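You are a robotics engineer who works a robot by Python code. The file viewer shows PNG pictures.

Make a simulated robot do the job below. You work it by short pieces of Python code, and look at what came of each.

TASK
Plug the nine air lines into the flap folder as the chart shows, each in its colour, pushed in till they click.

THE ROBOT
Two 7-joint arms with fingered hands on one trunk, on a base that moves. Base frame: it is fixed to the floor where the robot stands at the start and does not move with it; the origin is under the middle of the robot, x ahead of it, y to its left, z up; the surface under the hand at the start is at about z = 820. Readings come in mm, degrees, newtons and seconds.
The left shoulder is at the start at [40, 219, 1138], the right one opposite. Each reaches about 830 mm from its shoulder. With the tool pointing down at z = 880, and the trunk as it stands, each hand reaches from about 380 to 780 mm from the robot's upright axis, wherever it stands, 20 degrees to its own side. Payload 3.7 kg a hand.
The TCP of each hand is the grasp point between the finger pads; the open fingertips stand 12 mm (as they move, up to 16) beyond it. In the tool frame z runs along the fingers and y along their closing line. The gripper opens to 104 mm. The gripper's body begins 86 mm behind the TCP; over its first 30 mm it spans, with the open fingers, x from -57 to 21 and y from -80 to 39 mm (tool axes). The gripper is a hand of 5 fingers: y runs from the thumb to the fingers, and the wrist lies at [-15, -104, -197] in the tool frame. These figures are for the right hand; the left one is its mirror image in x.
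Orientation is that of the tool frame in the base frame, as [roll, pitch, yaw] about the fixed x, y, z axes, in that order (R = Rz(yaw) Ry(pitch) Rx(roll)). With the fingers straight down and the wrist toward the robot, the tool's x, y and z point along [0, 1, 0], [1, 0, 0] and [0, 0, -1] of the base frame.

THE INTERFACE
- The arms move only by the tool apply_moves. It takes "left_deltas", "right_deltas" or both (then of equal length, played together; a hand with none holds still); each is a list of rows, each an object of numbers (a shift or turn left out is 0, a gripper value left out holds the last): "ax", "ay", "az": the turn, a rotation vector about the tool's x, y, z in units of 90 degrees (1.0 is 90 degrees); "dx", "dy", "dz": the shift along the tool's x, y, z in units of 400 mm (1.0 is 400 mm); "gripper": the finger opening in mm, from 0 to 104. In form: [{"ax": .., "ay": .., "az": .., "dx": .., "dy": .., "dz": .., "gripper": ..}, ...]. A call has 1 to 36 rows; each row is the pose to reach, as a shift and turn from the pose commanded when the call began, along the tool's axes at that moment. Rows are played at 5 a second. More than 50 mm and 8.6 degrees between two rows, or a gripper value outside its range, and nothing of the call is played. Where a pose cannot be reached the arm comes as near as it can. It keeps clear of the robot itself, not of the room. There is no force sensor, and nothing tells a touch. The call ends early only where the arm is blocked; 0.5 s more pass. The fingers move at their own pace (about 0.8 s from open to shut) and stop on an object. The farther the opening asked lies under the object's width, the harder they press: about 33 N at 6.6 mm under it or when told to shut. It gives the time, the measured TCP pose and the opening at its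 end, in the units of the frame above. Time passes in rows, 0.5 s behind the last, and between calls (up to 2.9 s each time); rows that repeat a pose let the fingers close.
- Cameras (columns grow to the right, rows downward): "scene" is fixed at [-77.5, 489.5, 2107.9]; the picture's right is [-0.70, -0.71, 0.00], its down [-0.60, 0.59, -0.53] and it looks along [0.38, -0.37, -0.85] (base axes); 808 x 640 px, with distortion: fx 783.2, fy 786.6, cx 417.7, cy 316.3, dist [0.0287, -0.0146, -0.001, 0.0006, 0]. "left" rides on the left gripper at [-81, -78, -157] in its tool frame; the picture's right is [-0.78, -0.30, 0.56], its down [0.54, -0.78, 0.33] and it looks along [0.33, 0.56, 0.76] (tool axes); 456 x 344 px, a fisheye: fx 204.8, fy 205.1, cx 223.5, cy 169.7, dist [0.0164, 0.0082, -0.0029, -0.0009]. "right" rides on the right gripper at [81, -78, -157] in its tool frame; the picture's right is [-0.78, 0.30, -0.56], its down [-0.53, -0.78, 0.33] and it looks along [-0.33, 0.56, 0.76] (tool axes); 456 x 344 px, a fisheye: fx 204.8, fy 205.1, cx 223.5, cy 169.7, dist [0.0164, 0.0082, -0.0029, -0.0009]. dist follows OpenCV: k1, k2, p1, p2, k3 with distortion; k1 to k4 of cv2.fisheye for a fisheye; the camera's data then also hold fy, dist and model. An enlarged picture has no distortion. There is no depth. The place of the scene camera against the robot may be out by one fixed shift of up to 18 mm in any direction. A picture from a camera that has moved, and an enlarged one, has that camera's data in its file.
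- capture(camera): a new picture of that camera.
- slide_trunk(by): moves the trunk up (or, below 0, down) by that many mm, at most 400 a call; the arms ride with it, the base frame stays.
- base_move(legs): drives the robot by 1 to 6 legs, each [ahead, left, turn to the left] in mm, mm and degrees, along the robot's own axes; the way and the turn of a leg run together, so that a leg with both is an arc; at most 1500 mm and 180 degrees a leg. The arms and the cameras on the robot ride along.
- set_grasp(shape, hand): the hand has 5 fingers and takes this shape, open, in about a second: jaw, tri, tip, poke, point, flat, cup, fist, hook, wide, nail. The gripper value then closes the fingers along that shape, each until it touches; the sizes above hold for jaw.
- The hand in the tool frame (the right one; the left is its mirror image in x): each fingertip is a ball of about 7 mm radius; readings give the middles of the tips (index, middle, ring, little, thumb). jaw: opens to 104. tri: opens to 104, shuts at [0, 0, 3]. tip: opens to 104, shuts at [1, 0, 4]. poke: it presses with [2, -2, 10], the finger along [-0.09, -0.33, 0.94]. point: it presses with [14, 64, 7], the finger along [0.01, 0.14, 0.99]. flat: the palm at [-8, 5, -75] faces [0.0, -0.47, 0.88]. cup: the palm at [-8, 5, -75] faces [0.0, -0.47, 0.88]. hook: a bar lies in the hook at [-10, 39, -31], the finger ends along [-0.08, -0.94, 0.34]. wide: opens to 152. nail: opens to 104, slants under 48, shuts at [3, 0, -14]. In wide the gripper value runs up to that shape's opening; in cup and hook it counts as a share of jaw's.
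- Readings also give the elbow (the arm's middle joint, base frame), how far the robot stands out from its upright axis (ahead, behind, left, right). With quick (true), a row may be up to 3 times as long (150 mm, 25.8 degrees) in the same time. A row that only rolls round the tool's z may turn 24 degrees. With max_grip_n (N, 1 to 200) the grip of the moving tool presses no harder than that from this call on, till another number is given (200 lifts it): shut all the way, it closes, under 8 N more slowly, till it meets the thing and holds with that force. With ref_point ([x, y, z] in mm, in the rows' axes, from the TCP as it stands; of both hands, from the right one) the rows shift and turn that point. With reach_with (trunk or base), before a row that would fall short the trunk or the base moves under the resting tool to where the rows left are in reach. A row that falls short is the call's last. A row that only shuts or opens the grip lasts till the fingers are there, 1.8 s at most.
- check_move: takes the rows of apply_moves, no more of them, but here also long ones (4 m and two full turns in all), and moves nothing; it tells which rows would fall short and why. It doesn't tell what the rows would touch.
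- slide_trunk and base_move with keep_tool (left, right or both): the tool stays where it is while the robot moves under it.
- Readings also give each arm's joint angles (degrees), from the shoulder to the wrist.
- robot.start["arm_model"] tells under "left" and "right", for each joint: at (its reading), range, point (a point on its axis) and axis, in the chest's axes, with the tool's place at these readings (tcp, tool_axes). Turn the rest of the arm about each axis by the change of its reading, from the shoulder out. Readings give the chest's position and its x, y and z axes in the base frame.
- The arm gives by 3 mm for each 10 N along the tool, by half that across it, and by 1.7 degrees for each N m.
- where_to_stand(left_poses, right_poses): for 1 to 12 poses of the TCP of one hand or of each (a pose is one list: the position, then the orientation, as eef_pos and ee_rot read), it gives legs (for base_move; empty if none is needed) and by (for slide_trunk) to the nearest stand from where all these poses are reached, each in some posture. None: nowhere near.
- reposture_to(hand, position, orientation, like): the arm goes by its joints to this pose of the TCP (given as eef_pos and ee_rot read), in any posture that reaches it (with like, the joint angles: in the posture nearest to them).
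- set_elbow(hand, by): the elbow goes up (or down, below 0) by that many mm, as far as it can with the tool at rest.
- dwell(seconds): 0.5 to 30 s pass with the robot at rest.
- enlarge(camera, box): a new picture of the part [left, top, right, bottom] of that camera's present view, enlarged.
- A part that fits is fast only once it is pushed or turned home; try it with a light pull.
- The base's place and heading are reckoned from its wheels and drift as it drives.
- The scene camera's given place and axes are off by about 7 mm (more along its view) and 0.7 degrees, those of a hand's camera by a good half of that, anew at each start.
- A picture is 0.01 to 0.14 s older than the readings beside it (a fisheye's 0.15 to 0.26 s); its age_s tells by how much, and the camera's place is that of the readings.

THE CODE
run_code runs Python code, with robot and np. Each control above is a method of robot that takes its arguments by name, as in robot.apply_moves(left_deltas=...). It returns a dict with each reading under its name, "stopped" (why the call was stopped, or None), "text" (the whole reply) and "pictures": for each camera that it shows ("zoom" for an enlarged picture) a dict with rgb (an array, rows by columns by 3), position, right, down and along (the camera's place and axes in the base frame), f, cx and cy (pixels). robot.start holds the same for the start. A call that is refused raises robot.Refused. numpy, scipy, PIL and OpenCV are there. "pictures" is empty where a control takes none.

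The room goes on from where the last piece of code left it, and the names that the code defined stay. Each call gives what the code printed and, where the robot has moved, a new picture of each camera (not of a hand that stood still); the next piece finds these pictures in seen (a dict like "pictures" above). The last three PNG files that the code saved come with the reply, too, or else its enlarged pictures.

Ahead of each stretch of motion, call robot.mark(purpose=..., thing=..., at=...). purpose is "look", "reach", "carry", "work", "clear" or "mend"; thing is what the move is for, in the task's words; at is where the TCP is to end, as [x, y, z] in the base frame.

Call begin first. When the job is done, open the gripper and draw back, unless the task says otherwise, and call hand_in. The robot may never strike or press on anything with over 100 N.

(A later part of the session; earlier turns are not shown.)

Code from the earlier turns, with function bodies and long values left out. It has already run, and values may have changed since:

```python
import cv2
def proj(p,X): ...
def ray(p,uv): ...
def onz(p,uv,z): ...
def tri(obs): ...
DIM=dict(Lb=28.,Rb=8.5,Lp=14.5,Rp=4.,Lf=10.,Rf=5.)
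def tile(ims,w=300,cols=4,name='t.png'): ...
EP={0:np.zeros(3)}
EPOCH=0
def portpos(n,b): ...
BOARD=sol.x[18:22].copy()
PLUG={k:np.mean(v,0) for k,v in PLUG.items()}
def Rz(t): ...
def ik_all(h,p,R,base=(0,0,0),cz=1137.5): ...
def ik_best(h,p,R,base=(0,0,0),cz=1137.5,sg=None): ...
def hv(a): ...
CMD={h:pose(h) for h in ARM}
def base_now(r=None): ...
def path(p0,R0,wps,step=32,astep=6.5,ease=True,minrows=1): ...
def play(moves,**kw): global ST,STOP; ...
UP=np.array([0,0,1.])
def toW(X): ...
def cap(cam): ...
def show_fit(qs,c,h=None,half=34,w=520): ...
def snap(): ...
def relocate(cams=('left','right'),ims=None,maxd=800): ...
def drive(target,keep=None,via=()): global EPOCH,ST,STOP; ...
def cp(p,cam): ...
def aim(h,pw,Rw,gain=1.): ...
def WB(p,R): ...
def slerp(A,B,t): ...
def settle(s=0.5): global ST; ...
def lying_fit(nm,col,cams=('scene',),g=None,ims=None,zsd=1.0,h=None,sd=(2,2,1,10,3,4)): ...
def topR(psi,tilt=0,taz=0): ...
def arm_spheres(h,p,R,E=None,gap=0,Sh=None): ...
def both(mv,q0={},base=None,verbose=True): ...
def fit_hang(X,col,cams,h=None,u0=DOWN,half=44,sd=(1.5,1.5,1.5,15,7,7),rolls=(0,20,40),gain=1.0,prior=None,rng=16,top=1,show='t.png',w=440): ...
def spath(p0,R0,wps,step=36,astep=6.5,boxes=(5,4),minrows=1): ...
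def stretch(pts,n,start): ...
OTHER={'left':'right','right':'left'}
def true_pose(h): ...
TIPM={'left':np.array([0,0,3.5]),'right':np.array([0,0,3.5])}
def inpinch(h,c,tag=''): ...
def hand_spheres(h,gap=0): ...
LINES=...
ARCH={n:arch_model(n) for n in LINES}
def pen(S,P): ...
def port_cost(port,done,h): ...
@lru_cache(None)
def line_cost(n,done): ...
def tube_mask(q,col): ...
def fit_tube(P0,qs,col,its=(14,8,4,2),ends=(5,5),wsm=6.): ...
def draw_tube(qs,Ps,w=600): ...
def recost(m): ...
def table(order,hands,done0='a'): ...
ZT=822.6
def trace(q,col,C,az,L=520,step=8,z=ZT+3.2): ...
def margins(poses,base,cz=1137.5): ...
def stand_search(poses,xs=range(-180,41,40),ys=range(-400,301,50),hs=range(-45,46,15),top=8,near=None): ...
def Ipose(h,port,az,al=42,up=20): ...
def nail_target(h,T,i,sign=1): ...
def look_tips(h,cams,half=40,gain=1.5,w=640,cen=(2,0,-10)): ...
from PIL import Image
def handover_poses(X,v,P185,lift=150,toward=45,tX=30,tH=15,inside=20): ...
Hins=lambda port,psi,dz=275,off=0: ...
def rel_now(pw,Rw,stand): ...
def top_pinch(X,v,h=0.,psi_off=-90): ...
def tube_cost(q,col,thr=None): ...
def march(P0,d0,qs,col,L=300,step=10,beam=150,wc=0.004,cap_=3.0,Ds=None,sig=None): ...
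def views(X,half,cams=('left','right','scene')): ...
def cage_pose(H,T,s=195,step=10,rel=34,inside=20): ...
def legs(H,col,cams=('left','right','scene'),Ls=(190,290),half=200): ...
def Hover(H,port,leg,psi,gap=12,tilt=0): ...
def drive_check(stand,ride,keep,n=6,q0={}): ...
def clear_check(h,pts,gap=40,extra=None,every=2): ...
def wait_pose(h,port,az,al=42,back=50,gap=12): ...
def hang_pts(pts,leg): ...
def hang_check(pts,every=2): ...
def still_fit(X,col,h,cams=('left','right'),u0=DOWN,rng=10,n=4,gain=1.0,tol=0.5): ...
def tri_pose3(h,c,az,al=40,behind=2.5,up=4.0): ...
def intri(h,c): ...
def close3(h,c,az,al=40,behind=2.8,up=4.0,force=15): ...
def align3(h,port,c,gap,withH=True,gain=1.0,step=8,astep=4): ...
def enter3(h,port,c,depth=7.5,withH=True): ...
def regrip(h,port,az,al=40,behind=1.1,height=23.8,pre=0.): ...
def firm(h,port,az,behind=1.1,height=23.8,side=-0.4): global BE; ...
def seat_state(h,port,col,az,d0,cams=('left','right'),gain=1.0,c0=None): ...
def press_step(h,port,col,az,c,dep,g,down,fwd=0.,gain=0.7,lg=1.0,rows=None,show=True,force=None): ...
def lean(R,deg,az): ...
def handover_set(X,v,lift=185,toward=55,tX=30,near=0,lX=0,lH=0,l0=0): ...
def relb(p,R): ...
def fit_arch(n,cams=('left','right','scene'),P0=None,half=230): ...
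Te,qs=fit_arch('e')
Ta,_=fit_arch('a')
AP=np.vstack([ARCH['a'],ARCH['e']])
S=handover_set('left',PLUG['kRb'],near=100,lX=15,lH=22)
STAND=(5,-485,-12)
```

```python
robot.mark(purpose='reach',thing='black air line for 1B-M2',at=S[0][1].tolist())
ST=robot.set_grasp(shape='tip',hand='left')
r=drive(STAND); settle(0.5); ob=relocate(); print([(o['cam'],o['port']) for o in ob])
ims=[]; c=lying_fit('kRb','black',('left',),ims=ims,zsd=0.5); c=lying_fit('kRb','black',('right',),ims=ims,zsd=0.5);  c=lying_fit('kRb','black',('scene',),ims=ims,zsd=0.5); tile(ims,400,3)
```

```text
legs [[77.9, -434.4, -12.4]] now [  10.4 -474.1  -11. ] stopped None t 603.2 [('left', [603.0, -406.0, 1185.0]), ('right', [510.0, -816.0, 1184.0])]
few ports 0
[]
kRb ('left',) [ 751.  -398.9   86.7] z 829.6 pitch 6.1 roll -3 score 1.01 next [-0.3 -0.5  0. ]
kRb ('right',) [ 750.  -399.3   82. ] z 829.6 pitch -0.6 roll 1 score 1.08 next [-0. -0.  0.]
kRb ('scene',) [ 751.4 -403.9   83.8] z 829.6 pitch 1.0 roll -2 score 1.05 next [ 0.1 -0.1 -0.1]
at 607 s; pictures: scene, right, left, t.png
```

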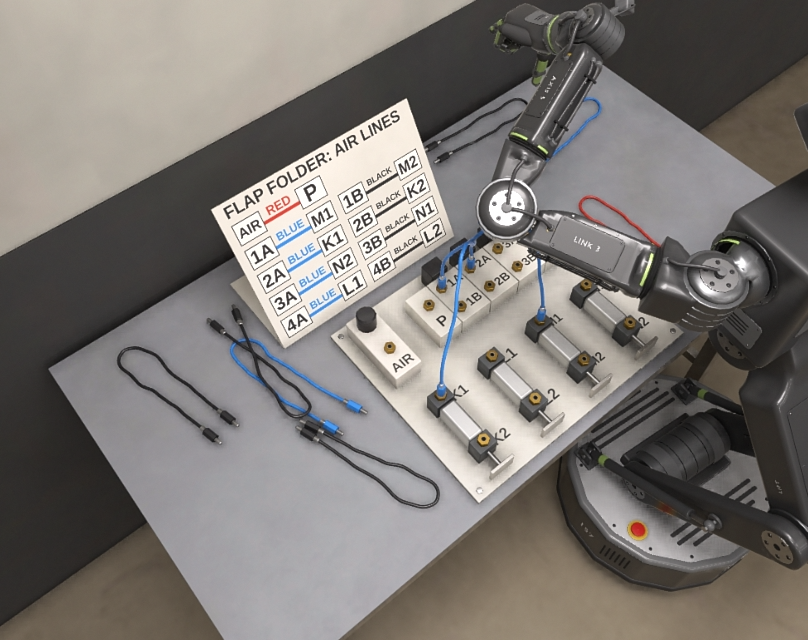

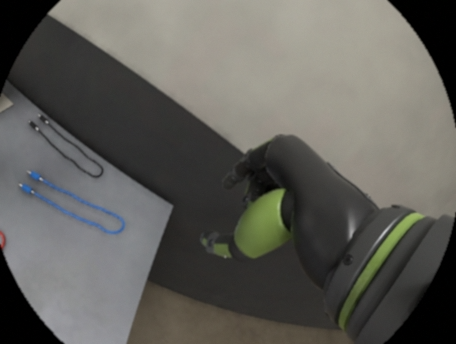

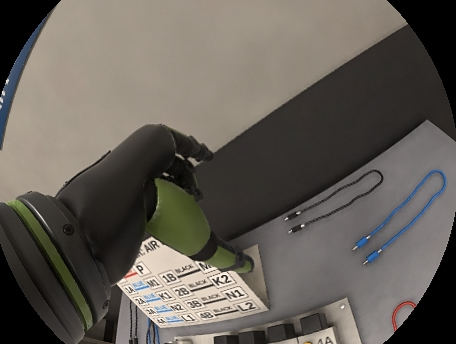

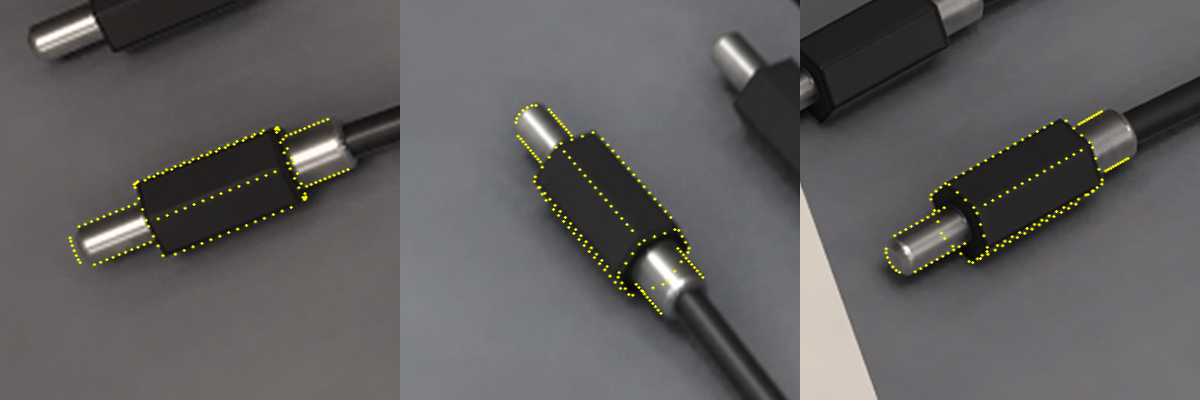

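```python
EP[EPOCH]=EP[EPOCH]+[0.9,-4.7,0]; PLUG['kRb']=np.array([751.4,-403.8,83.4]); v=PLUG['kRb']
q=cp(cap('scene'),'scene'); print('table back corners',onz(q,np.array([580.5,49]),ZT).round(),onz(q,np.array([49.5,368]),ZT).round())
S=handover_set('left',v,near=100,lX=15,lH=22)
t=aim('left',*top_pinch('left',v,28)); pl=path(*CMD['left'],[(t[0]+[-25,0,130],slerp(CMD['left'][1],t[1],0.7)),t],step=36)
wait=WB(S[2][1]+[-30,-45,130],S[2][2]); pr=path(*CMD['right'],[wait],step=30); pr=stretch(pr,len(pl),CMD['right'])
both({'left':pl,'right':pr}); clear_check('left',pl,40)
```

```text
table back corners [ 770. -902.  823.] [898. 487. 823.]
left 12 rows; min margin 19 end 36 jump 6 q [76, 22, -71, 48, 51, -59, 33] elbow [ 399. -218. 1060.]
right 12 rows; min margin 34 end 48 jump 4 q [67, 27, -56, 95, 32, -66, 55] elbow [ 251. -872. 1027.]
  arms gap 150 at row 11 spheres [25, 0] end 150
left (tube, chart/knob, lowest): [(13, 163, 1099), (32, 108, 1074), (45, 81, 1015), (43, 76, 952), (43, 74, 886), (34, 67, 850)]
at 610 s; pictures: none, as the robot has not moved
```

```python
def plane_of(q,pts):
    a,b=[ray(q,np.array(p,float)) for p in pts]; n=np.cross(a,b); return n/np.linalg.norm(n),q['position']
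n1,o1=plane_of(cp(cap('scene'),'scene'),[(2,268),(470,2)]); n2,o2=plane_of(cp(cap('left'),'left'),[(225,143),(400,27)])
for y in(-400,0,400):
    s=np.linalg.solve([[n1[0],n1[2]],[n2[0],n2[2]]],[n1@o1-n1[1]*y,n2@o2-n2[1]*y]); print('wall line at y',y,s.round())
b,cz=base_now(); Q,E,m=ik_all('left',*t,b,cz); Sh=np.r_[b[:2],cz]+Rz(np.radians(b[2]))@[40,219,0]
for i in np.where((Q[:,5]<0)&(m>5))[0][::3]: print(Q[i].round(),E[i].round(),round(m[i]),round(pen(arm_spheres('left',*t,E[i],30,Sh),AP).max()))
print(ST['left_elbow'],ST['left_joint angles'])
```

```text
wall line at y -400 [ 829. 1113.]
wall line at y 0 [ 841. 1125.]
wall line at y 400 [ 854. 1138.]
[ 60.   0.  -0.  48.  -3. -71.   4.] [ 372. -315.  987.] 23 -44
[ 60.   5. -11.  48.   6. -71.  10.] [ 376. -293.  989.] 28 -28
[ 62.  10. -22.  48.  16. -70.  15.] [ 381. -273.  996.] 33 -13
[ 64.  14. -34.  48.  25. -68.  20.] [ 386. -254. 1007.] 36 0
[ 67.  17. -46.  48.  34. -66.  25.] [ 390. -239. 1022.] 36 13
[ 71.  20. -58.  48.  43. -63.  29.] [ 395. -226. 1040.] 36 26
[ 76.  22. -71.  48.  51. -59.  33.] [ 399. -218. 1060.] 36 36
[ 81.  23. -84.  48.  60. -55.  37.] [ 402. -214. 1081.] 36 43
[ 86.  23. -97.  48.  70. -50.  40.] [ 405. -215. 1103.] 36 45
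[  91.   22. -110.   48.   79.  -45.   41.] [ 407. -220. 1125.] 36 39
[  95.   20. -122.   48.   90.  -40.   42.] [ 408. -229. 1145.] 25 21
[  99.   17. -135.   48.  101.  -35.   41.] [ 407. -242. 1163.] 12 0
[  99.  -17.  134.   48. -109.  -32.  -28.] [ 378. -397. 1162.] 6 -124
[ 67. -17.  45.  48. -39. -64. -16.] [ 361. -394. 1021.] 6 -103
[ 64. -13.  34.  48. -30. -67. -11.] [ 362. -377. 1006.] 10 -90
[ 62.  -9.  22.  48. -21. -69.  -6.] [ 365. -358.  995.] 14 -76
[ 60.  -4.  11.  48. -12. -71.  -1.] [ 368. -337.  989.] 19 -60
[381.3, -137.4, 1173.7] [97.7, 37.6, -60.5, 101.6, 48.7, -97.7, 57.0]
at 612 s; pictures: none, as the robot has not moved
```

```python
p=cap('scene'); q=cp(p,'scene'); im=p['rgb'].astype(float); out=[]
for x,(y0,y1) in((5,(590,639)),(40,(570,630)),(80,(540,600)),(700,(115,165)),(750,(75,125)),(800,(40,90))):
    col=cv2.GaussianBlur(im[...,0],(0,0),1)[y0:y1,x]; y=y0+np.argmax(np.diff(col))+0.5; P=onz(q,np.array([x,y]),0.); print(x,y,P.round())
    out.append(P)
out=np.array(out); print(np.polyfit(out[:,1],out[:,0],1),np.polyval(np.polyfit(out[:,1],out[:,0],1),-404))
print(hand_spheres('left',27)[:5])
```

```text
5 622.5 [958. 943.   0.]
40 597.5 [950. 849.   0.]
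80 569.5 [940. 739.   0.]
700 132.5 [  711. -1752.     0.]
750 95.5 [  690. -2050.     0.]
800 59.5 [  664. -2363.     0.]
[  0.0898321 873.4914038] 837.199235915569
[[ -0.     20.5     3.      7.   ]
 [ -0.     32.15  -10.      8.   ]
 [ -2.     44.8   -24.      9.   ]
 [ -5.     52.075 -50.     11.   ]
 [ -6.     30.    -82.     14.   ]]
at 614 s; pictures: none, as the robot has not moved
```

```python
z=robot.enlarge(camera='scene',box=[540,300,808,600])['pictures']['zoom']; Image.fromarray(z['rgb']).save('t.png')
for uv,zz in(((690,378),0),((557,480),60),((565,520),60),((600,570),60),((670,590),60),((740,570),60),((650,385),100)):
    P=onz(q,np.array(uv,float),zz); print(uv,P.round(),round(np.hypot(P[0]-7,P[1]+483)))
print(ST['stands out'])
```

```text
(690, 378) [ 141. -872.    0.] 412
(557, 480) [ 207. -316.   60.] 260
(565, 520) [ 121. -246.   60.] 263
(600, 570) [ -23. -210.   60.] 275
(670, 590) [-177. -296.   60.] 262
(740, 570) [-272. -463.   60.] 279
(650, 385) [ 198. -707.  100.] 294
[637.0, 364.0, 474.0, 536.0]
at 616 s; pictures: t.png
```

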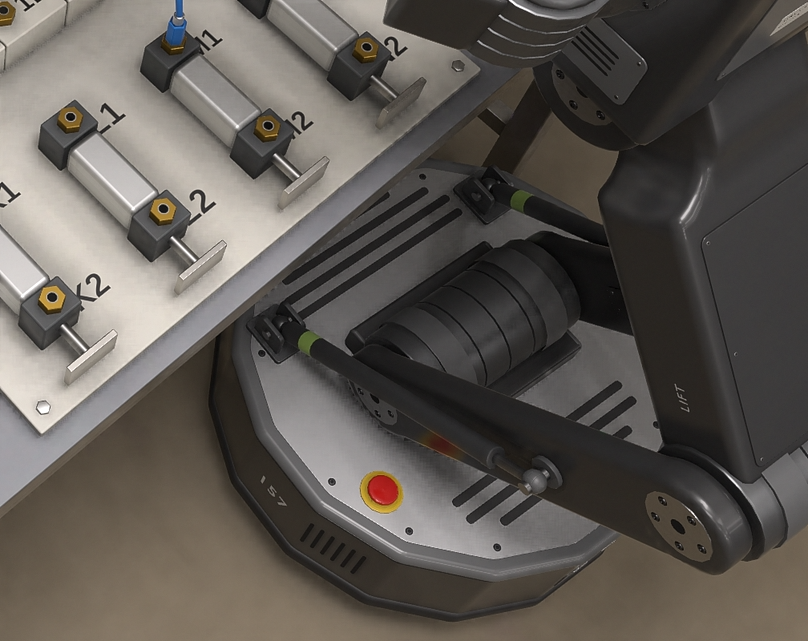

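```python
robot.mark(purpose='reach',thing='plug of the black line',at=t[0].tolist())
ST=robot.set_elbow(hand='left',by=60); print(ST['left_elbow'],ST['left_joint angles'])
n=len(pl); play({'left':(pl,list(np.interp(range(n),[0,n*0.5,n-1],[70,27,27]))),'right':(pr,44)}); settle(0.5)
print('elbow to arch',round(pen(np.array([np.r_[toW(ST['left_elbow']),50]]),AP).max()))
ims=[]; c2=lying_fit('kRb','black',('right',),ims=ims,zsd=0.5); c=lying_fit('kRb','black',('left',),ims=ims,zsd=0.5,h='left'); inpinch('left',c); tile(ims,450,2)
```

```text
[349.7, -114.5, 1238.6] [115.0, 41.9, -84.3, 101.7, 60.2, -85.3, 65.9]
t 620.5 stopped None
left [ 754.1 -395.2  858.6] err [ 0.2 -0.9 -2.8] [-0.2 -0.1  0.2] gap 27.8 tips [-1.2, 21.1, 4.0] [0.1, -21.8, 3.0] q [84, 24, -92, 49, 66, -51, 39] elbow [399.9, -213.0, 1098.9] cz 1130.1
right [ 623.2 -650.9 1001.2] err [-1.6 -2.4 -1.4] [-0.2  0.1 -0.1] gap 43.8 tips [-0.3, 29.3, 3.7] [-0.7, -29.8, 3.5] q [72, 29, -64, 95, 34, -64, 60] elbow [245.9, -885.4, 1053.0] cz 1130.1
elbow to arch 36
kRb ('right',) [ 750.3 -405.    83.7] z 829.6 pitch 1.7 roll -5 score 0.67 next [-0.9 -0.5  0. ]
kRb ('left',) [ 751.4 -402.5   84.2] z 829.6 pitch 1.3 roll 5 score 0.86 next [ 0. -0. -0.]
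 axis beyond the tips -27.3, sideways -0.1, tips behind the centre 0.5, alpha -178.6 beta -0.4 roll -25
at 621 s; pictures: scene, right, left, t.png
```

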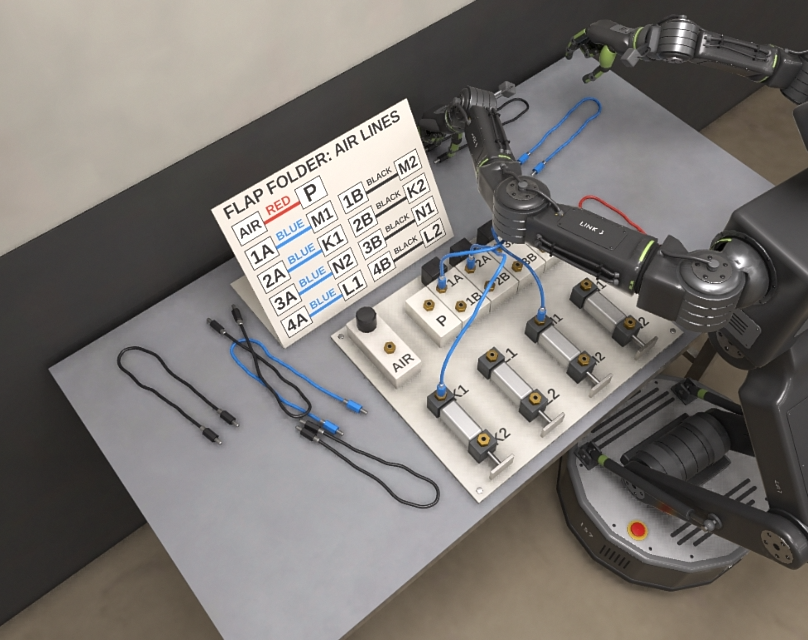

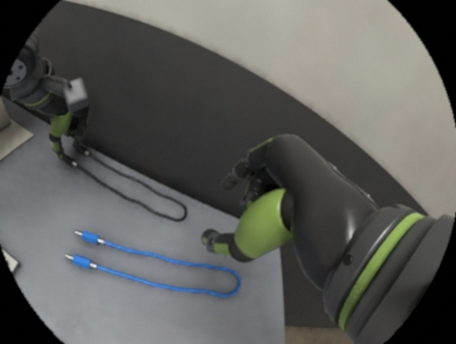

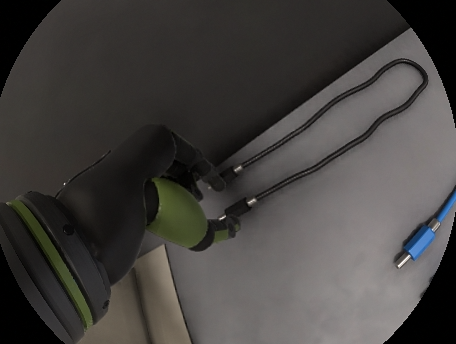

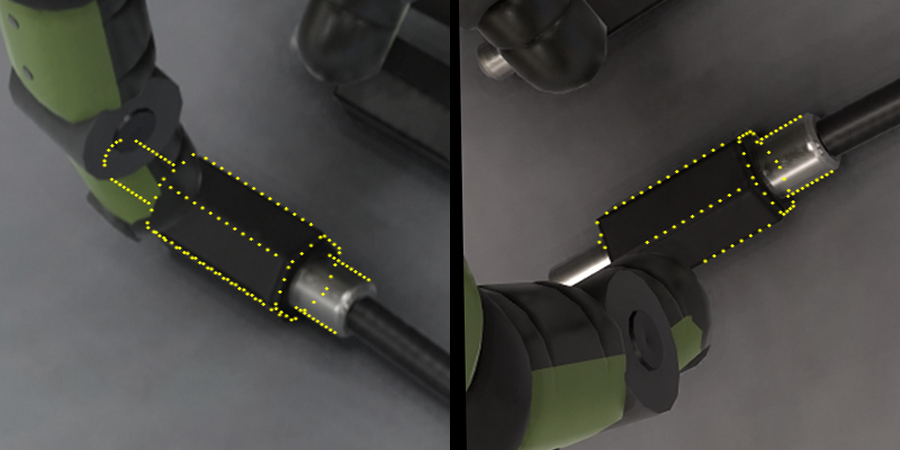

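```python
v=PLUG['kRb']; t=aim('left',*top_pinch('left',v,-0.4)); pts=path(*CMD['left'],[t],step=12)
play({'left':(pts+[t,t],[27]*len(pts)+[20,0])},max_grip_n=12); settle(0.5)
ims=[]; c=lying_fit('kRb','black',('left',),ims=ims,zsd=0.5,h='left'); inpinch('left',c); print(ST['left_finger_gap'],ST['left_fingertips'])
if 13<ST['left_finger_gap']<19:
    S=handover_set('left',v,near=100,lX=15,lH=22); t=aim('left',*S[1][1:]); pc,Rc=CMD['left']
    pts=path(pc,Rc,[(pc+UP*28,Rc),t],step=20); both({'left':pts})
    robot.mark(purpose='carry',thing='black line: raise its tube for the other hand',at=t[0].tolist())
    play({'left':(pts,None)}); settle(0.7); print(ST['left_finger_gap'],ST['left_fingertips'])
tile(ims,450,2)
```

```text
t 623.6 stopped None
left [ 754.8 -393.8  832.2] err [ 0.8 -0.6 -1.5] [-0.3 -0.2 -0.2] gap 15.8 tips [-1.2, 12.1, 2.9] [-0.2, -11.0, 1.4] q [81, 23, -92, 47, 65, -49, 39] elbow [399.1, -216.7, 1081.0] cz 1130.1
kRb ('left',) [ 755.6 -403.3   88.9] z 829.5 pitch 2.1 roll -22 score 0.59 next [-12.4  -1.4   0.1]
 axis beyond the tips -0.1, sideways 4.3, tips behind the centre 1.7, alpha -177.7 beta -5.3 roll 8
15.1 [[-1.2, 12.1, 2.9], [7.9, -2.9, -59.2], [25.0, -6.2, -65.0], [36.3, -4.3, -70.5], [-0.2, -11.0, 1.4]]
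left 13 rows; min margin 35 end 45 jump 5 q [97, 52, -96, 99, 59, -38, 77] elbow [ 345.  -72. 1155.]
  arms gap 134 at row 12 spheres [24, 25] end 134
t 627.9 stopped None
left [ 647.8 -432.2 1015.4] err [-0.8  1.4 -2.9] [-0.   0.2 -0.1] gap 15.1 tips [-1.2, 12.1, 2.9] [-0.2, -11.0, 1.4] q [86, 52, -81, 99, 58, -45, 71] elbow [344.5, -73.5, 1119.4] cz 1126.1
15.1 [[-1.2, 12.1, 2.9], [7.9, -2.9, -59.2], [25.1, -3.7, -66.4], [36.3, -4.3, -70.5], [-0.2, -11.0, 1.4]]
at 629 s; pictures: scene, left, t.png
```

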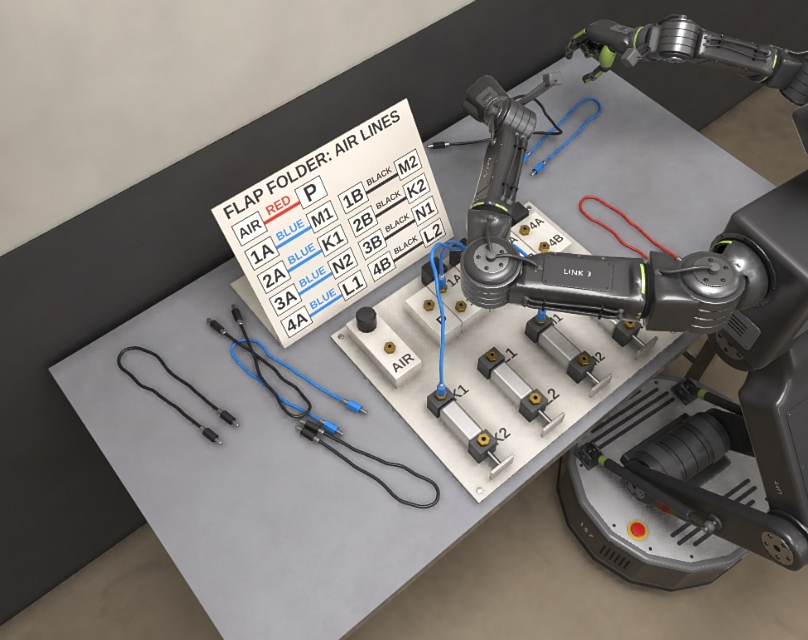

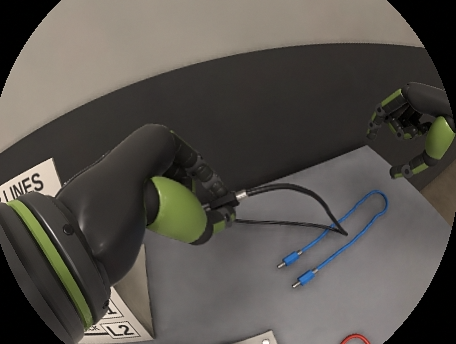

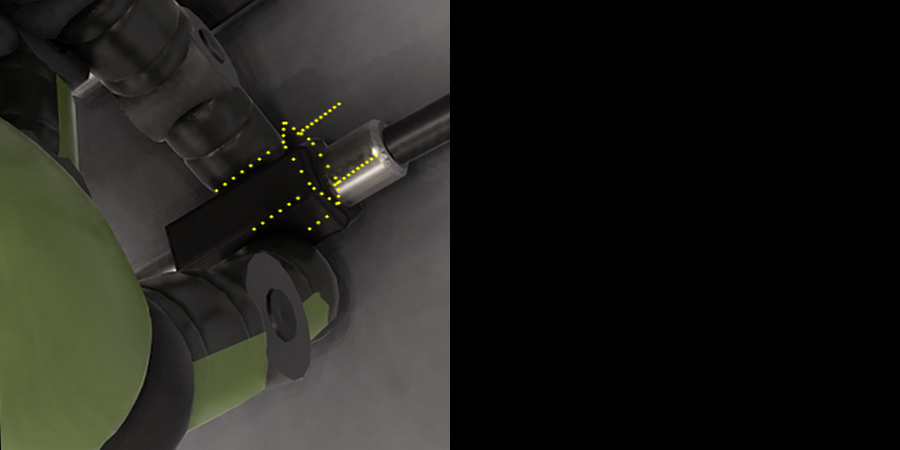

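```python
def tube_mask(q,col):
    f=q['rgb'].astype(int)
    if col=='blue': return f[...,2]-f[...,0]>45
    if col=='red': return f[...,0]-f[...,1]>70
    g=cv2.GaussianBlur(f.mean(2).astype(np.float32),(0,0),0.8); k=cv2.getStructuringElement(cv2.MORPH_ELLIPSE,(25,25)); bg=cv2.morphologyEx(g,cv2.MORPH_CLOSE,k)
    return (g<0.72*bg)&(g<75)&(np.abs(f[...,2]-f[...,0])<18)
pt,Rt=true_pose('left'); P=hv(v[2]); C=pt+Rt@TIPM['left']
qs=views(C-P*110-UP*80,190); T,s=march(C-23*Rt[:,0]*0.5-23*P*0.5,-P,qs,'black',280); print(s); print(T[::2].round())
tile(draw_tube(qs,[T])+[np.dstack([tube_mask(q,'black').astype(np.uint8)*255]*3) for q in qs],520,3)
```

```text
41.553418396232935
[[ 641. -464. 1020.]
 [ 635. -483. 1018.]
 [ 628. -502. 1015.]
 [ 619. -519. 1009.]
 [ 614. -531.  995.]
 [ 616. -541.  978.]
 [ 619. -551.  961.]
 [ 621. -562.  944.]
 [ 623. -572.  927.]
 [ 621. -584.  911.]
 [ 614. -594.  895.]
 [ 607. -604.  880.]
 [ 607. -615.  863.]
 [ 613. -623.  846.]
 [ 625. -629.  831.]]
at 633 s; pictures: t.png
```

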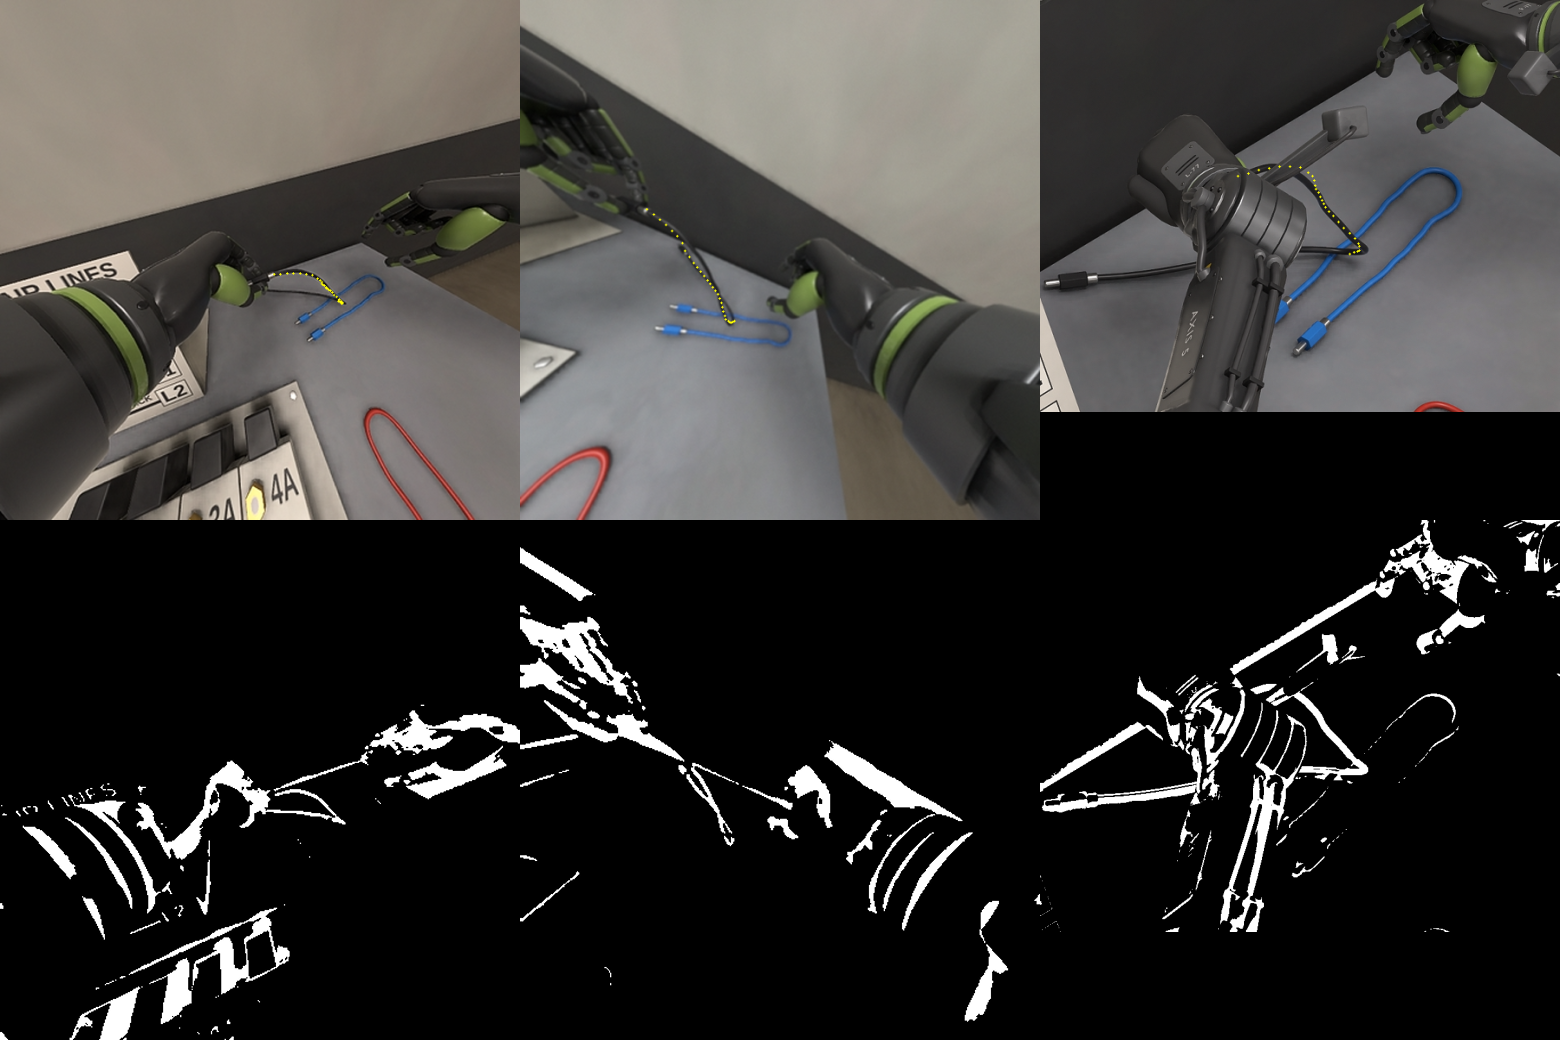

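```python
def cage_pose(H,T,s=195,step=10,rel=34,inside=22,lH=0,az=None,sl=None):
    k=s/step; i=int(k); X=T[i]+(T[i+1]-T[i])*(k-i); d=T[i-5]-T[i+3]; d/=np.linalg.norm(d); az=np.degrees(np.arctan2(d[1],d[0])) if az is None else az; sl=np.degrees(np.arcsin(d[2])) if sl is None else sl
    psi=az-90 if H=='right' else az+90
    R=lean(topR(psi,sl-rel,az+180),lH,psi+180); print('tube point',X.round(),'az %.0f slope %.0f'%(az,sl))
    return X+R[:,2]*(inside-4),R
pw,Rw=cage_pose('right',T,lH=10,az=75,sl=52); t=aim('right',pw,Rw)
pts=path(*CMD['right'],[(t[0]-t[1][:,2]*50,t[1]),t],step=22); both({'right':pts})
robot.mark(purpose='reach',thing='tube of the black line',at=t[0].tolist())
play({'right':(pts,list(np.linspace(44,36,len(pts))))}); settle(0.5)
qs=views(T[15],120); T2,s=march(T[0],T[1]-T[0],qs,'black',240); pt,Rt=true_pose('right'); print(((T2[15:24]-pt)@Rt).round())
tile(draw_tube(qs,[T2]),520,3)
```

```text
tube point [ 616. -591.  899.] az 75 slope 52
right 9 rows; min margin 31 end 31 jump 3 q [63, 16, -65, 85, 26, -66, 72] elbow [ 269. -817.  993.]
  arms gap 90 at row 4 spheres [24, 25] end 97
t 638.2 stopped None
right [ 622.6 -572.9  881.3] err [-1.   0.7 -2. ] [-0.3  0.1 -0.2] gap 32.3 tips [1.3, 19.4, 3.1] [1.2, -19.4, 2.7] q [64, 17, -68, 84, 27, -65, 74] elbow [268.1, -823.0, 1003.9] cz 1129.9
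[[ 50.  58. -12.]
 [ 44.  61.  -5.]
 [ 38.  64.   2.]
 [ 32.  67.  10.]
 [ 26.  70.  17.]
 [ 20.  75.  24.]
 [ 13.  78.  31.]
 [  8.  80.  39.]
 [  3.  83.  47.]]
at 640 s; pictures: scene, right, t.png
```

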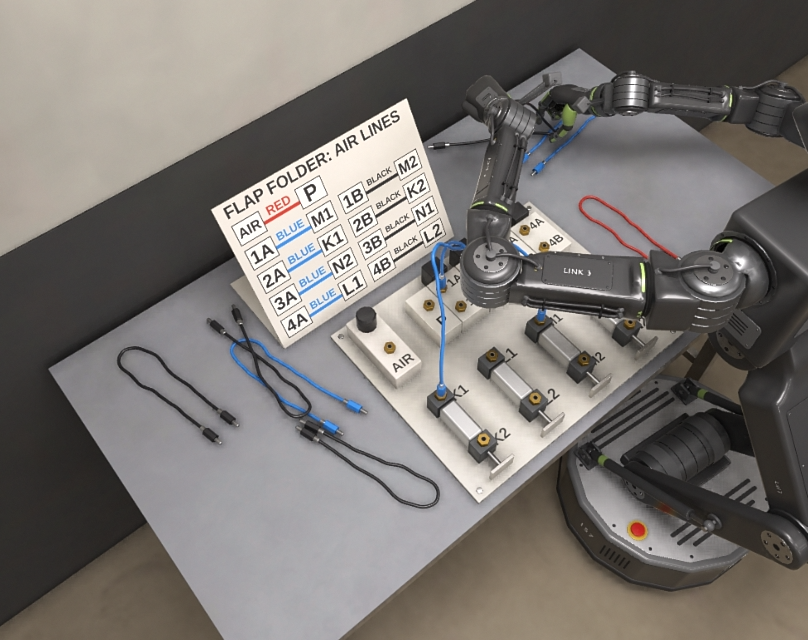

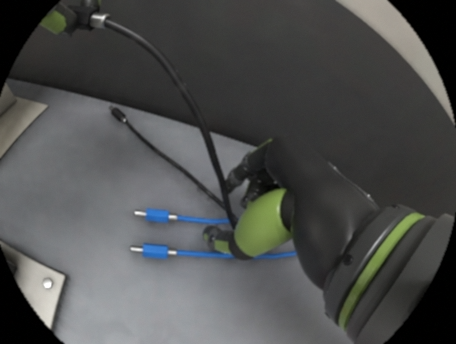

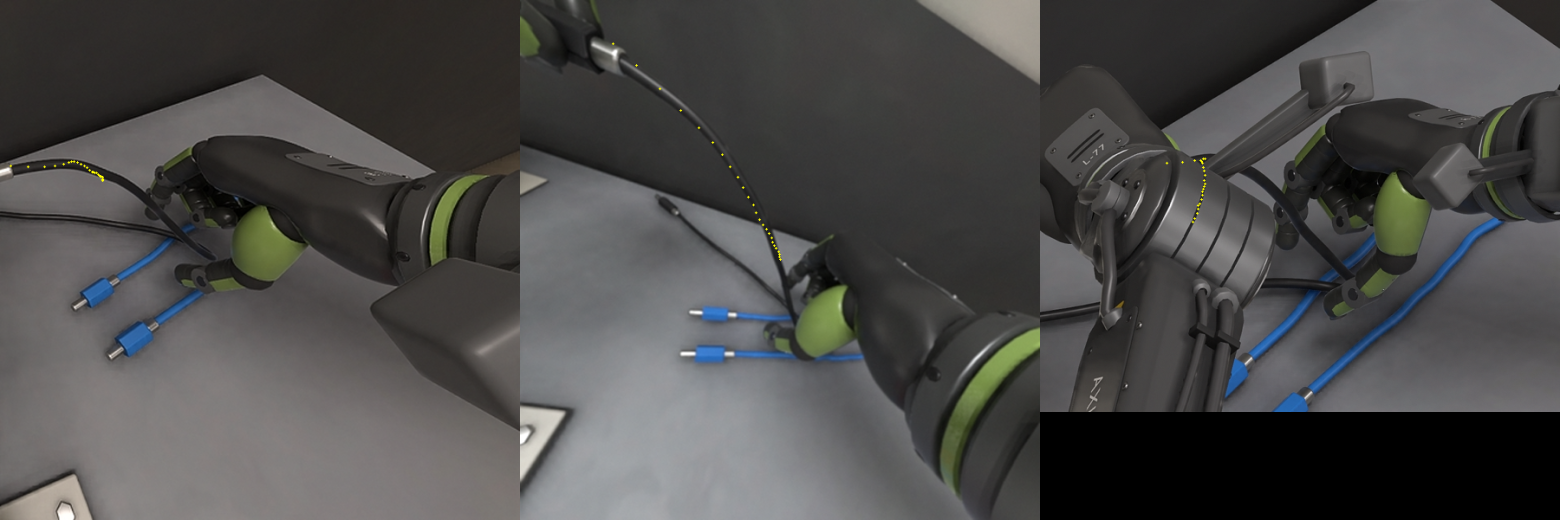

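```python
def by_eye(qs,polys,w=520,ref=0,rng=(60,1500)):
    """polylines picked in the tiled pictures; returns 3D points for those of view ref"""
    PL=[]
    for i,(q,pl_) in enumerate(zip(qs,polys)):
        if pl_ is None: PL.append(None); continue
        a=(np.array(pl_,float)-[w*i,0])*q['rgb'].shape[1]/w; L=np.r_[0,np.cumsum(np.linalg.norm(np.diff(a,axis=0),axis=1))]; t=np.linspace(0,L[-1],200)
        PL.append((a,np.c_[np.interp(t,L,a[:,0]),np.interp(t,L,a[:,1])]))
    out=[]
    for uv in PL[ref][0]:
        X=qs[ref]['position']+np.arange(*rng,0.5)[:,None]*ray(qs[ref],uv); e=0
        for i,q in enumerate(qs):
            if i!=ref and PL[i] is not None: e=e+(np.linalg.norm(proj(q,X)[:,None]-PL[i][1][None],axis=2).min(1)*np.linalg.norm(X-q['position'],axis=1)/q['f'])**2
        k=np.nanargmin(e); out.append(np.r_[X[k],np.sqrt(e[k])])
    return np.array(out)
X=by_eye(qs,[[(110,177),(135,193),(165,225),(190,243),(213,257)],[(720,140),(745,175),(768,225),(780,270),(790,305),(797,325)],[(1240,163),(1252,170),(1275,198),(1292,225),(1315,252),(1345,272)]],ref=2,rng=(1300,2100))
print(np.c_[(X[:,:3]-pt)@Rt,X[:,3]].round(1))
```

```text
[[ 85.9  23.2 -72.9   6.3]
 [ 81.4  17.2 -72.9   3.2]
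 [ 47.7  16.3 -46.7   2.1]
 [ 23.4  12.3 -25.2   1.8]
 [ -2.1   5.2  -6.1   1.6]
 [-21.8  -7.2   1.2   1. ]]
at 640 s; pictures: none, as the robot has not moved
```

```python
pc,Rc=CMD['right']; t=(pc+Rc[:,2]*9+Rc[:,1]*3,Rc)
play({'right':([t,t,t],[None,22,0])},max_grip_n=200); settle(0.5)
print(ST['right_finger_gap'],ST['right_fingertips'])
look_tips('right',('left','right','scene'),w=520,gain=2.0)
```

```text
t 645.0 stopped None
right [ 629.2 -572.1  874.1] err [ 0.6 -0.1 -1.3] [-0.3  0.1 -0.2] gap 0.0 tips [2.1, 2.6, 3.4] [-0.9, -8.0, 4.7] q [64, 16, -68, 82, 26, -64, 73] elbow [269.0, -816.2, 1002.6] cz 1129.9
0.0 [[4.4, -11.2, -2.5], [-9.3, -3.3, -50.7], [-25.8, -7.7, -60.0], [-35.7, -7.2, -66.2], [-5.2, 6.0, -2.3]]
at 647 s; pictures: scene, right, t.png
```

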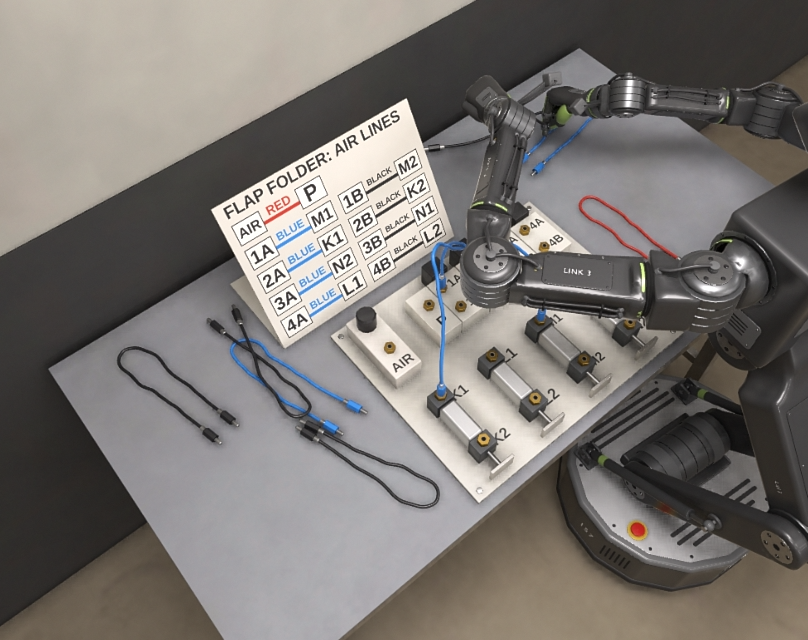

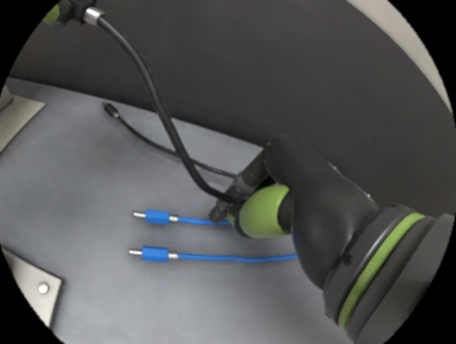

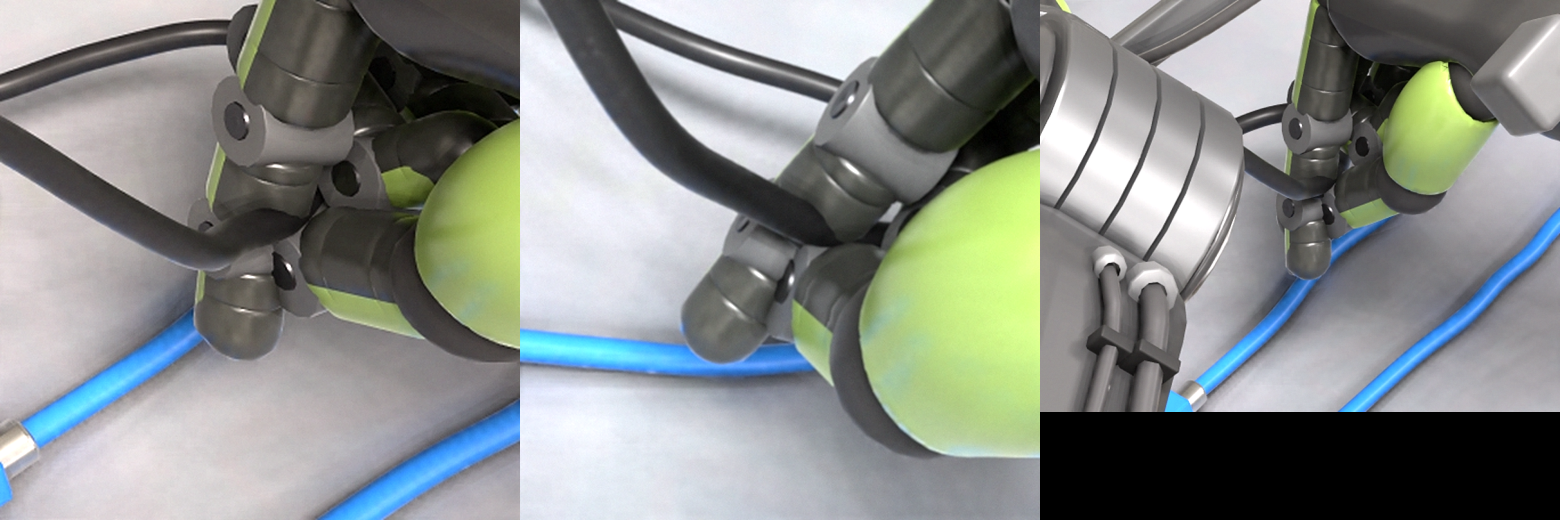

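```python
def lift_line(H,psi,pH,lH=10):
    X=OTHER[H]; sg=1 if H=='right' else -1; pc,Rc=CMD[H]; t=WB(np.array(pH,float),lean(topR(psi,8,psi-sg*90),lH,psi+180))
    pr=spath(pc,Rc,[(np.r_[pc[:2]*0.8+t[0][:2]*0.2,1010.],Rc),t],step=30)
    tx=WB(np.array(pH)+100*hv(psi+sg*125)-UP*140,true_pose(X)[1]); tx=(tx[0],CMD[X][1]); pl=stretch([CMD[X]]*4+spath(*CMD[X],[tx],step=12),len(pr),CMD[X])
    return pr,pl
pr,pl=lift_line('right',-15,[640,-550,1158]); both({'right':pr,'left':pl})
```

```text
right 17 rows; min margin 22 end 22 jump 4 q [98, -1, -60, 59, 44, -89, 57] elbow [ 319. -728. 1187.]
left 17 rows; min margin 35 end 35 jump 3 q [86, 53, -81, 109, 52, -49, 80] elbow [ 340.  -64. 1120.]
  arms gap 45 at row 8 spheres [25, 25] end 108
at 650 s; pictures: none, as the robot has not moved
```

```python
robot.mark(purpose='carry',thing='black line: lift it by the tube',at=pr[-1][0].tolist())
play({'right':(pr,None),'left':(pl,[None]*(len(pl)-2)+[30,44])}); settle(1.0)
pt,Rt=true_pose('right'); qs=views(pt-UP*150,220); tile([np.clip(q['rgb']*1.4,0,255).astype(np.uint8) for q in qs],520,3)
```

```text
t 653.7 stopped None
right [ 643.6 -539.3 1159.2] err [0.8 0.4 1.2] [-0.2 -0.3 -0. ] gap 0.0 tips [4.8, -12.4, -3.4] [-5.9, 6.7, -1.7] q [101, -1, -64, 58, 47, -87, 58] elbow [315.6, -732.6, 1196.5] cz 1128.2
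left [ 608.3 -444.6 1015.1] err [-0.1  1.3 -2.9] [-0.   0.2  0. ] gap 41.1 tips [0.6, 29.9, 3.8] [0.4, -29.1, 1.9] q [85, 54, -80, 108, 52, -50, 79] elbow [339.5, -67.4, 1113.1] cz 1128.2
at 656 s; pictures: scene, right, left, t.png
```

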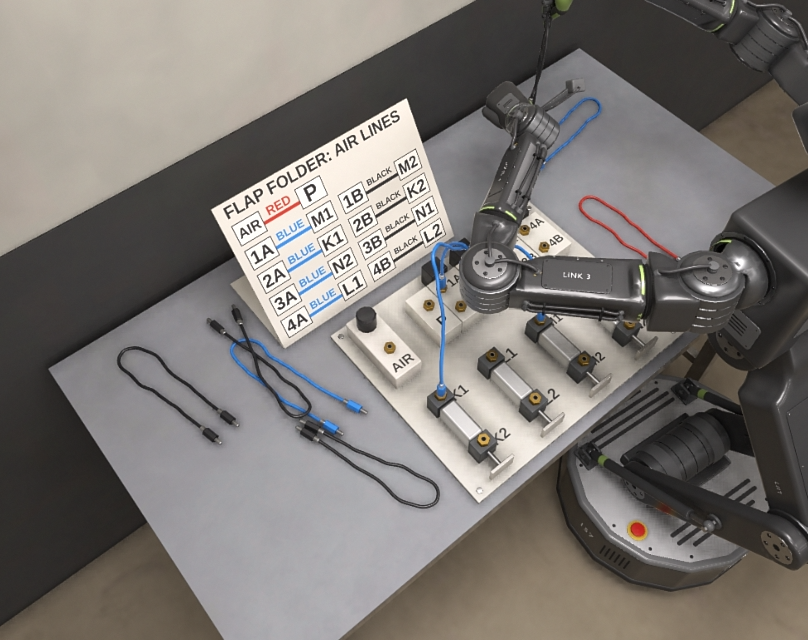

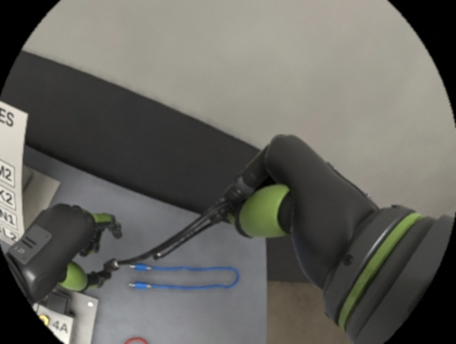

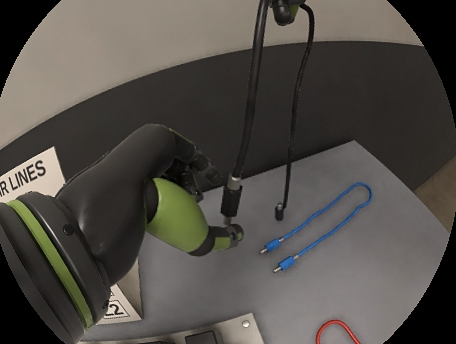

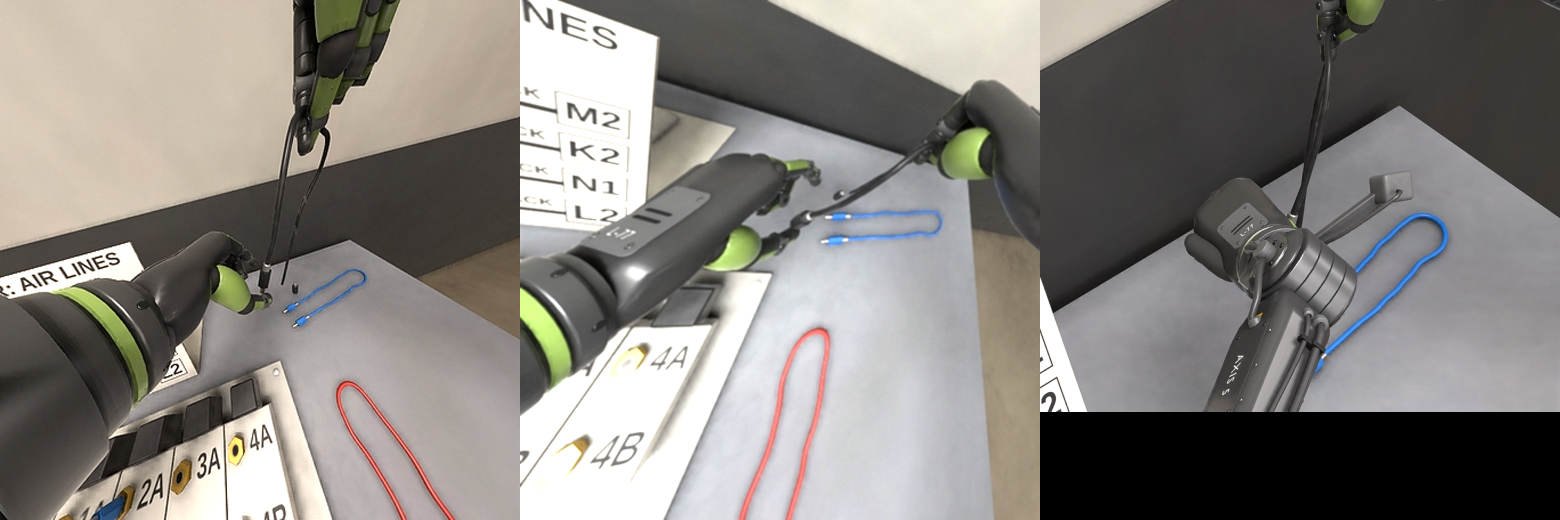

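```python
print(DIM)
_show_fit=show_fit; GAM=1.0
def show_fit(qs,c,h=None,half=34,w=520):
    if GAM!=1:
        lut=(255*(np.arange(256)/255)**GAM).astype(np.uint8); qs=[dict({k:v for k,v in q.items() if isinstance(k,str)},rgb=lut[q['rgb']]) for q in qs]
    return _show_fit(qs,c,h,half,w)
GAM=0.6
ql,qr=cp(cap('left'),'left'),cp(cap('right'),'right')
XS=tri([(ql,np.array([231,201.])),(qr,np.array([108,267.]))]) if False else None
```

```text
{'Lb': 26.0, 'Rb': 7.8, 'Lp': 13.9, 'Rp': 3.5, 'Lf': 10.0, 'Rf': 4.6}
at 659 s; pictures: none, as the robot has not moved
```

```python
def cmask(q,col):
    f=q['rgb'].astype(np.float32); S=f.sum(2)+30
    if col=='blue': return np.clip(((f[...,2]-f[...,0])/S-0.08)/0.16,0,1)
    if col=='red': return np.clip(((f[...,0]-f[...,1])/S-0.2)/0.12,0,1)*np.clip(1-(f[...,1]-f[...,2])/S/0.12,0,1)
    return np.clip(np.log(85/(f.max(2)+2))/np.log(85/27),0,1)
def colmap(q,col,sig):
    key=('C',col,sig)
    if key not in q:
        m=cv2.GaussianBlur(cmask(q,col).astype(np.float32),(0,0),sig); q[key]=(cv2.Sobel(m,cv2.CV_32F,1,0,ksize=3)*(sig/8*2.5),cv2.Sobel(m,cv2.CV_32F,0,1,ksize=3)*(sig/8*2.5))
    return q[key]
XS,r1=tri([(ql,np.array([231,201.])),(qr,np.array([108,267.]))]); XL,r2=tri([(ql,np.array([279,213.])),(qr,np.array([158,256.]))]); print(XS,r1,XL,r2)
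cS,qs,i2=fit_hang(XS,'black',('left','right'),show=None,rng=8,w=400)
cL,qs,i1=fit_hang(XL,'black',('left','right'),show=None,rng=14,w=400)
tile(i2+i1,400,4); pt,Rt=true_pose('right'); print(cL[0]-pt,cS[0]-pt)
```

```text
[ 582.84105399 -457.09016743 1045.73484312] [2.2 2.2] [ 645.48079023 -547.36351305  889.43595202] [0.6 0.6]
score 0.792 C [ 589.9 -460.6 1033.5] u [ 0.27   0.115 -0.956] flat az 58 tip [ 597.2 -457.5 1007.7] coarse 0.37
score 0.788 C [ 588.1 -460.3 1035.4] u [ 0.294  0.094 -0.951] flat az 58 tip [ 596.  -457.7 1009.7] coarse 0.37
score 0.850 C [ 648.7 -531.9  881.3] u [-0.101  0.118 -0.988] flat az 35 tip [ 646.  -528.7  854.6] coarse 0.47
score 0.850 C [ 648.7 -531.9  881.3] u [-0.102  0.118 -0.988] flat az 35 tip [ 646.  -528.7  854.6] coarse 0.47
[   6.97462717   16.54150906 -275.33226585] [ -51.89792264   87.81072272 -123.14989574]
at 668 s; pictures: t.png
```

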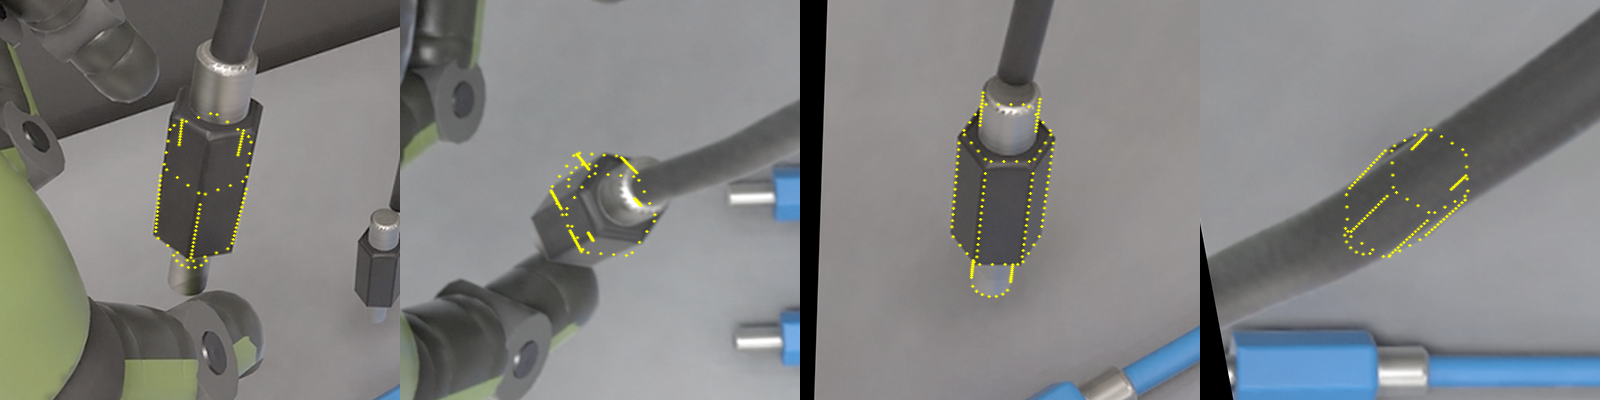

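```python
RH0=Rt.copy(); OFF={'L':np.array([6,10,-273.]),'S':np.array([-59,91,-111.])}; PSI0=-15
for psi in(55,65):
    Hf=('right',np.array([262,-215,1215.]),Hover('right','1B','L',psi-15)[2])
    o=stand_search([Hover('right','1B','L',psi,35),Hover('right','1B','L',psi,0),Hover('right','M2','S',psi,10),Hf,Ipose('left','1B',115,38),Ipose('left','M2',120,38)],xs=range(-220,-59,20),ys=range(-150,101,50),hs=range(-20,21,10),top=5)
```

```text
(-100, 50, -10) [34, 38, 36, 39, 39, 32]
(-120, 50, -10) [32, 36, 40, 39, 36, 35]
(-100, 100, -10) [31, 34, 41, 35, 32, 29]
(-80, 50, -10) [36, 40, 31, 37, 42, 29]
(-60, 100, -20) [31, 34, 41, 35, 48, 29]
(-120, -50, 0) [35, 39, 30, 35, 31, 29]
(-80, 50, -10) [28, 33, 34, 34, 42, 29]
(-120, 0, 0) [33, 35, 32, 37, 27, 36]
(-100, 0, 0) [33, 37, 27, 34, 31, 32]
(-60, 50, -10) [31, 33, 30, 33, 45, 27]
at 668 s; pictures: none, as the robot has not moved
```

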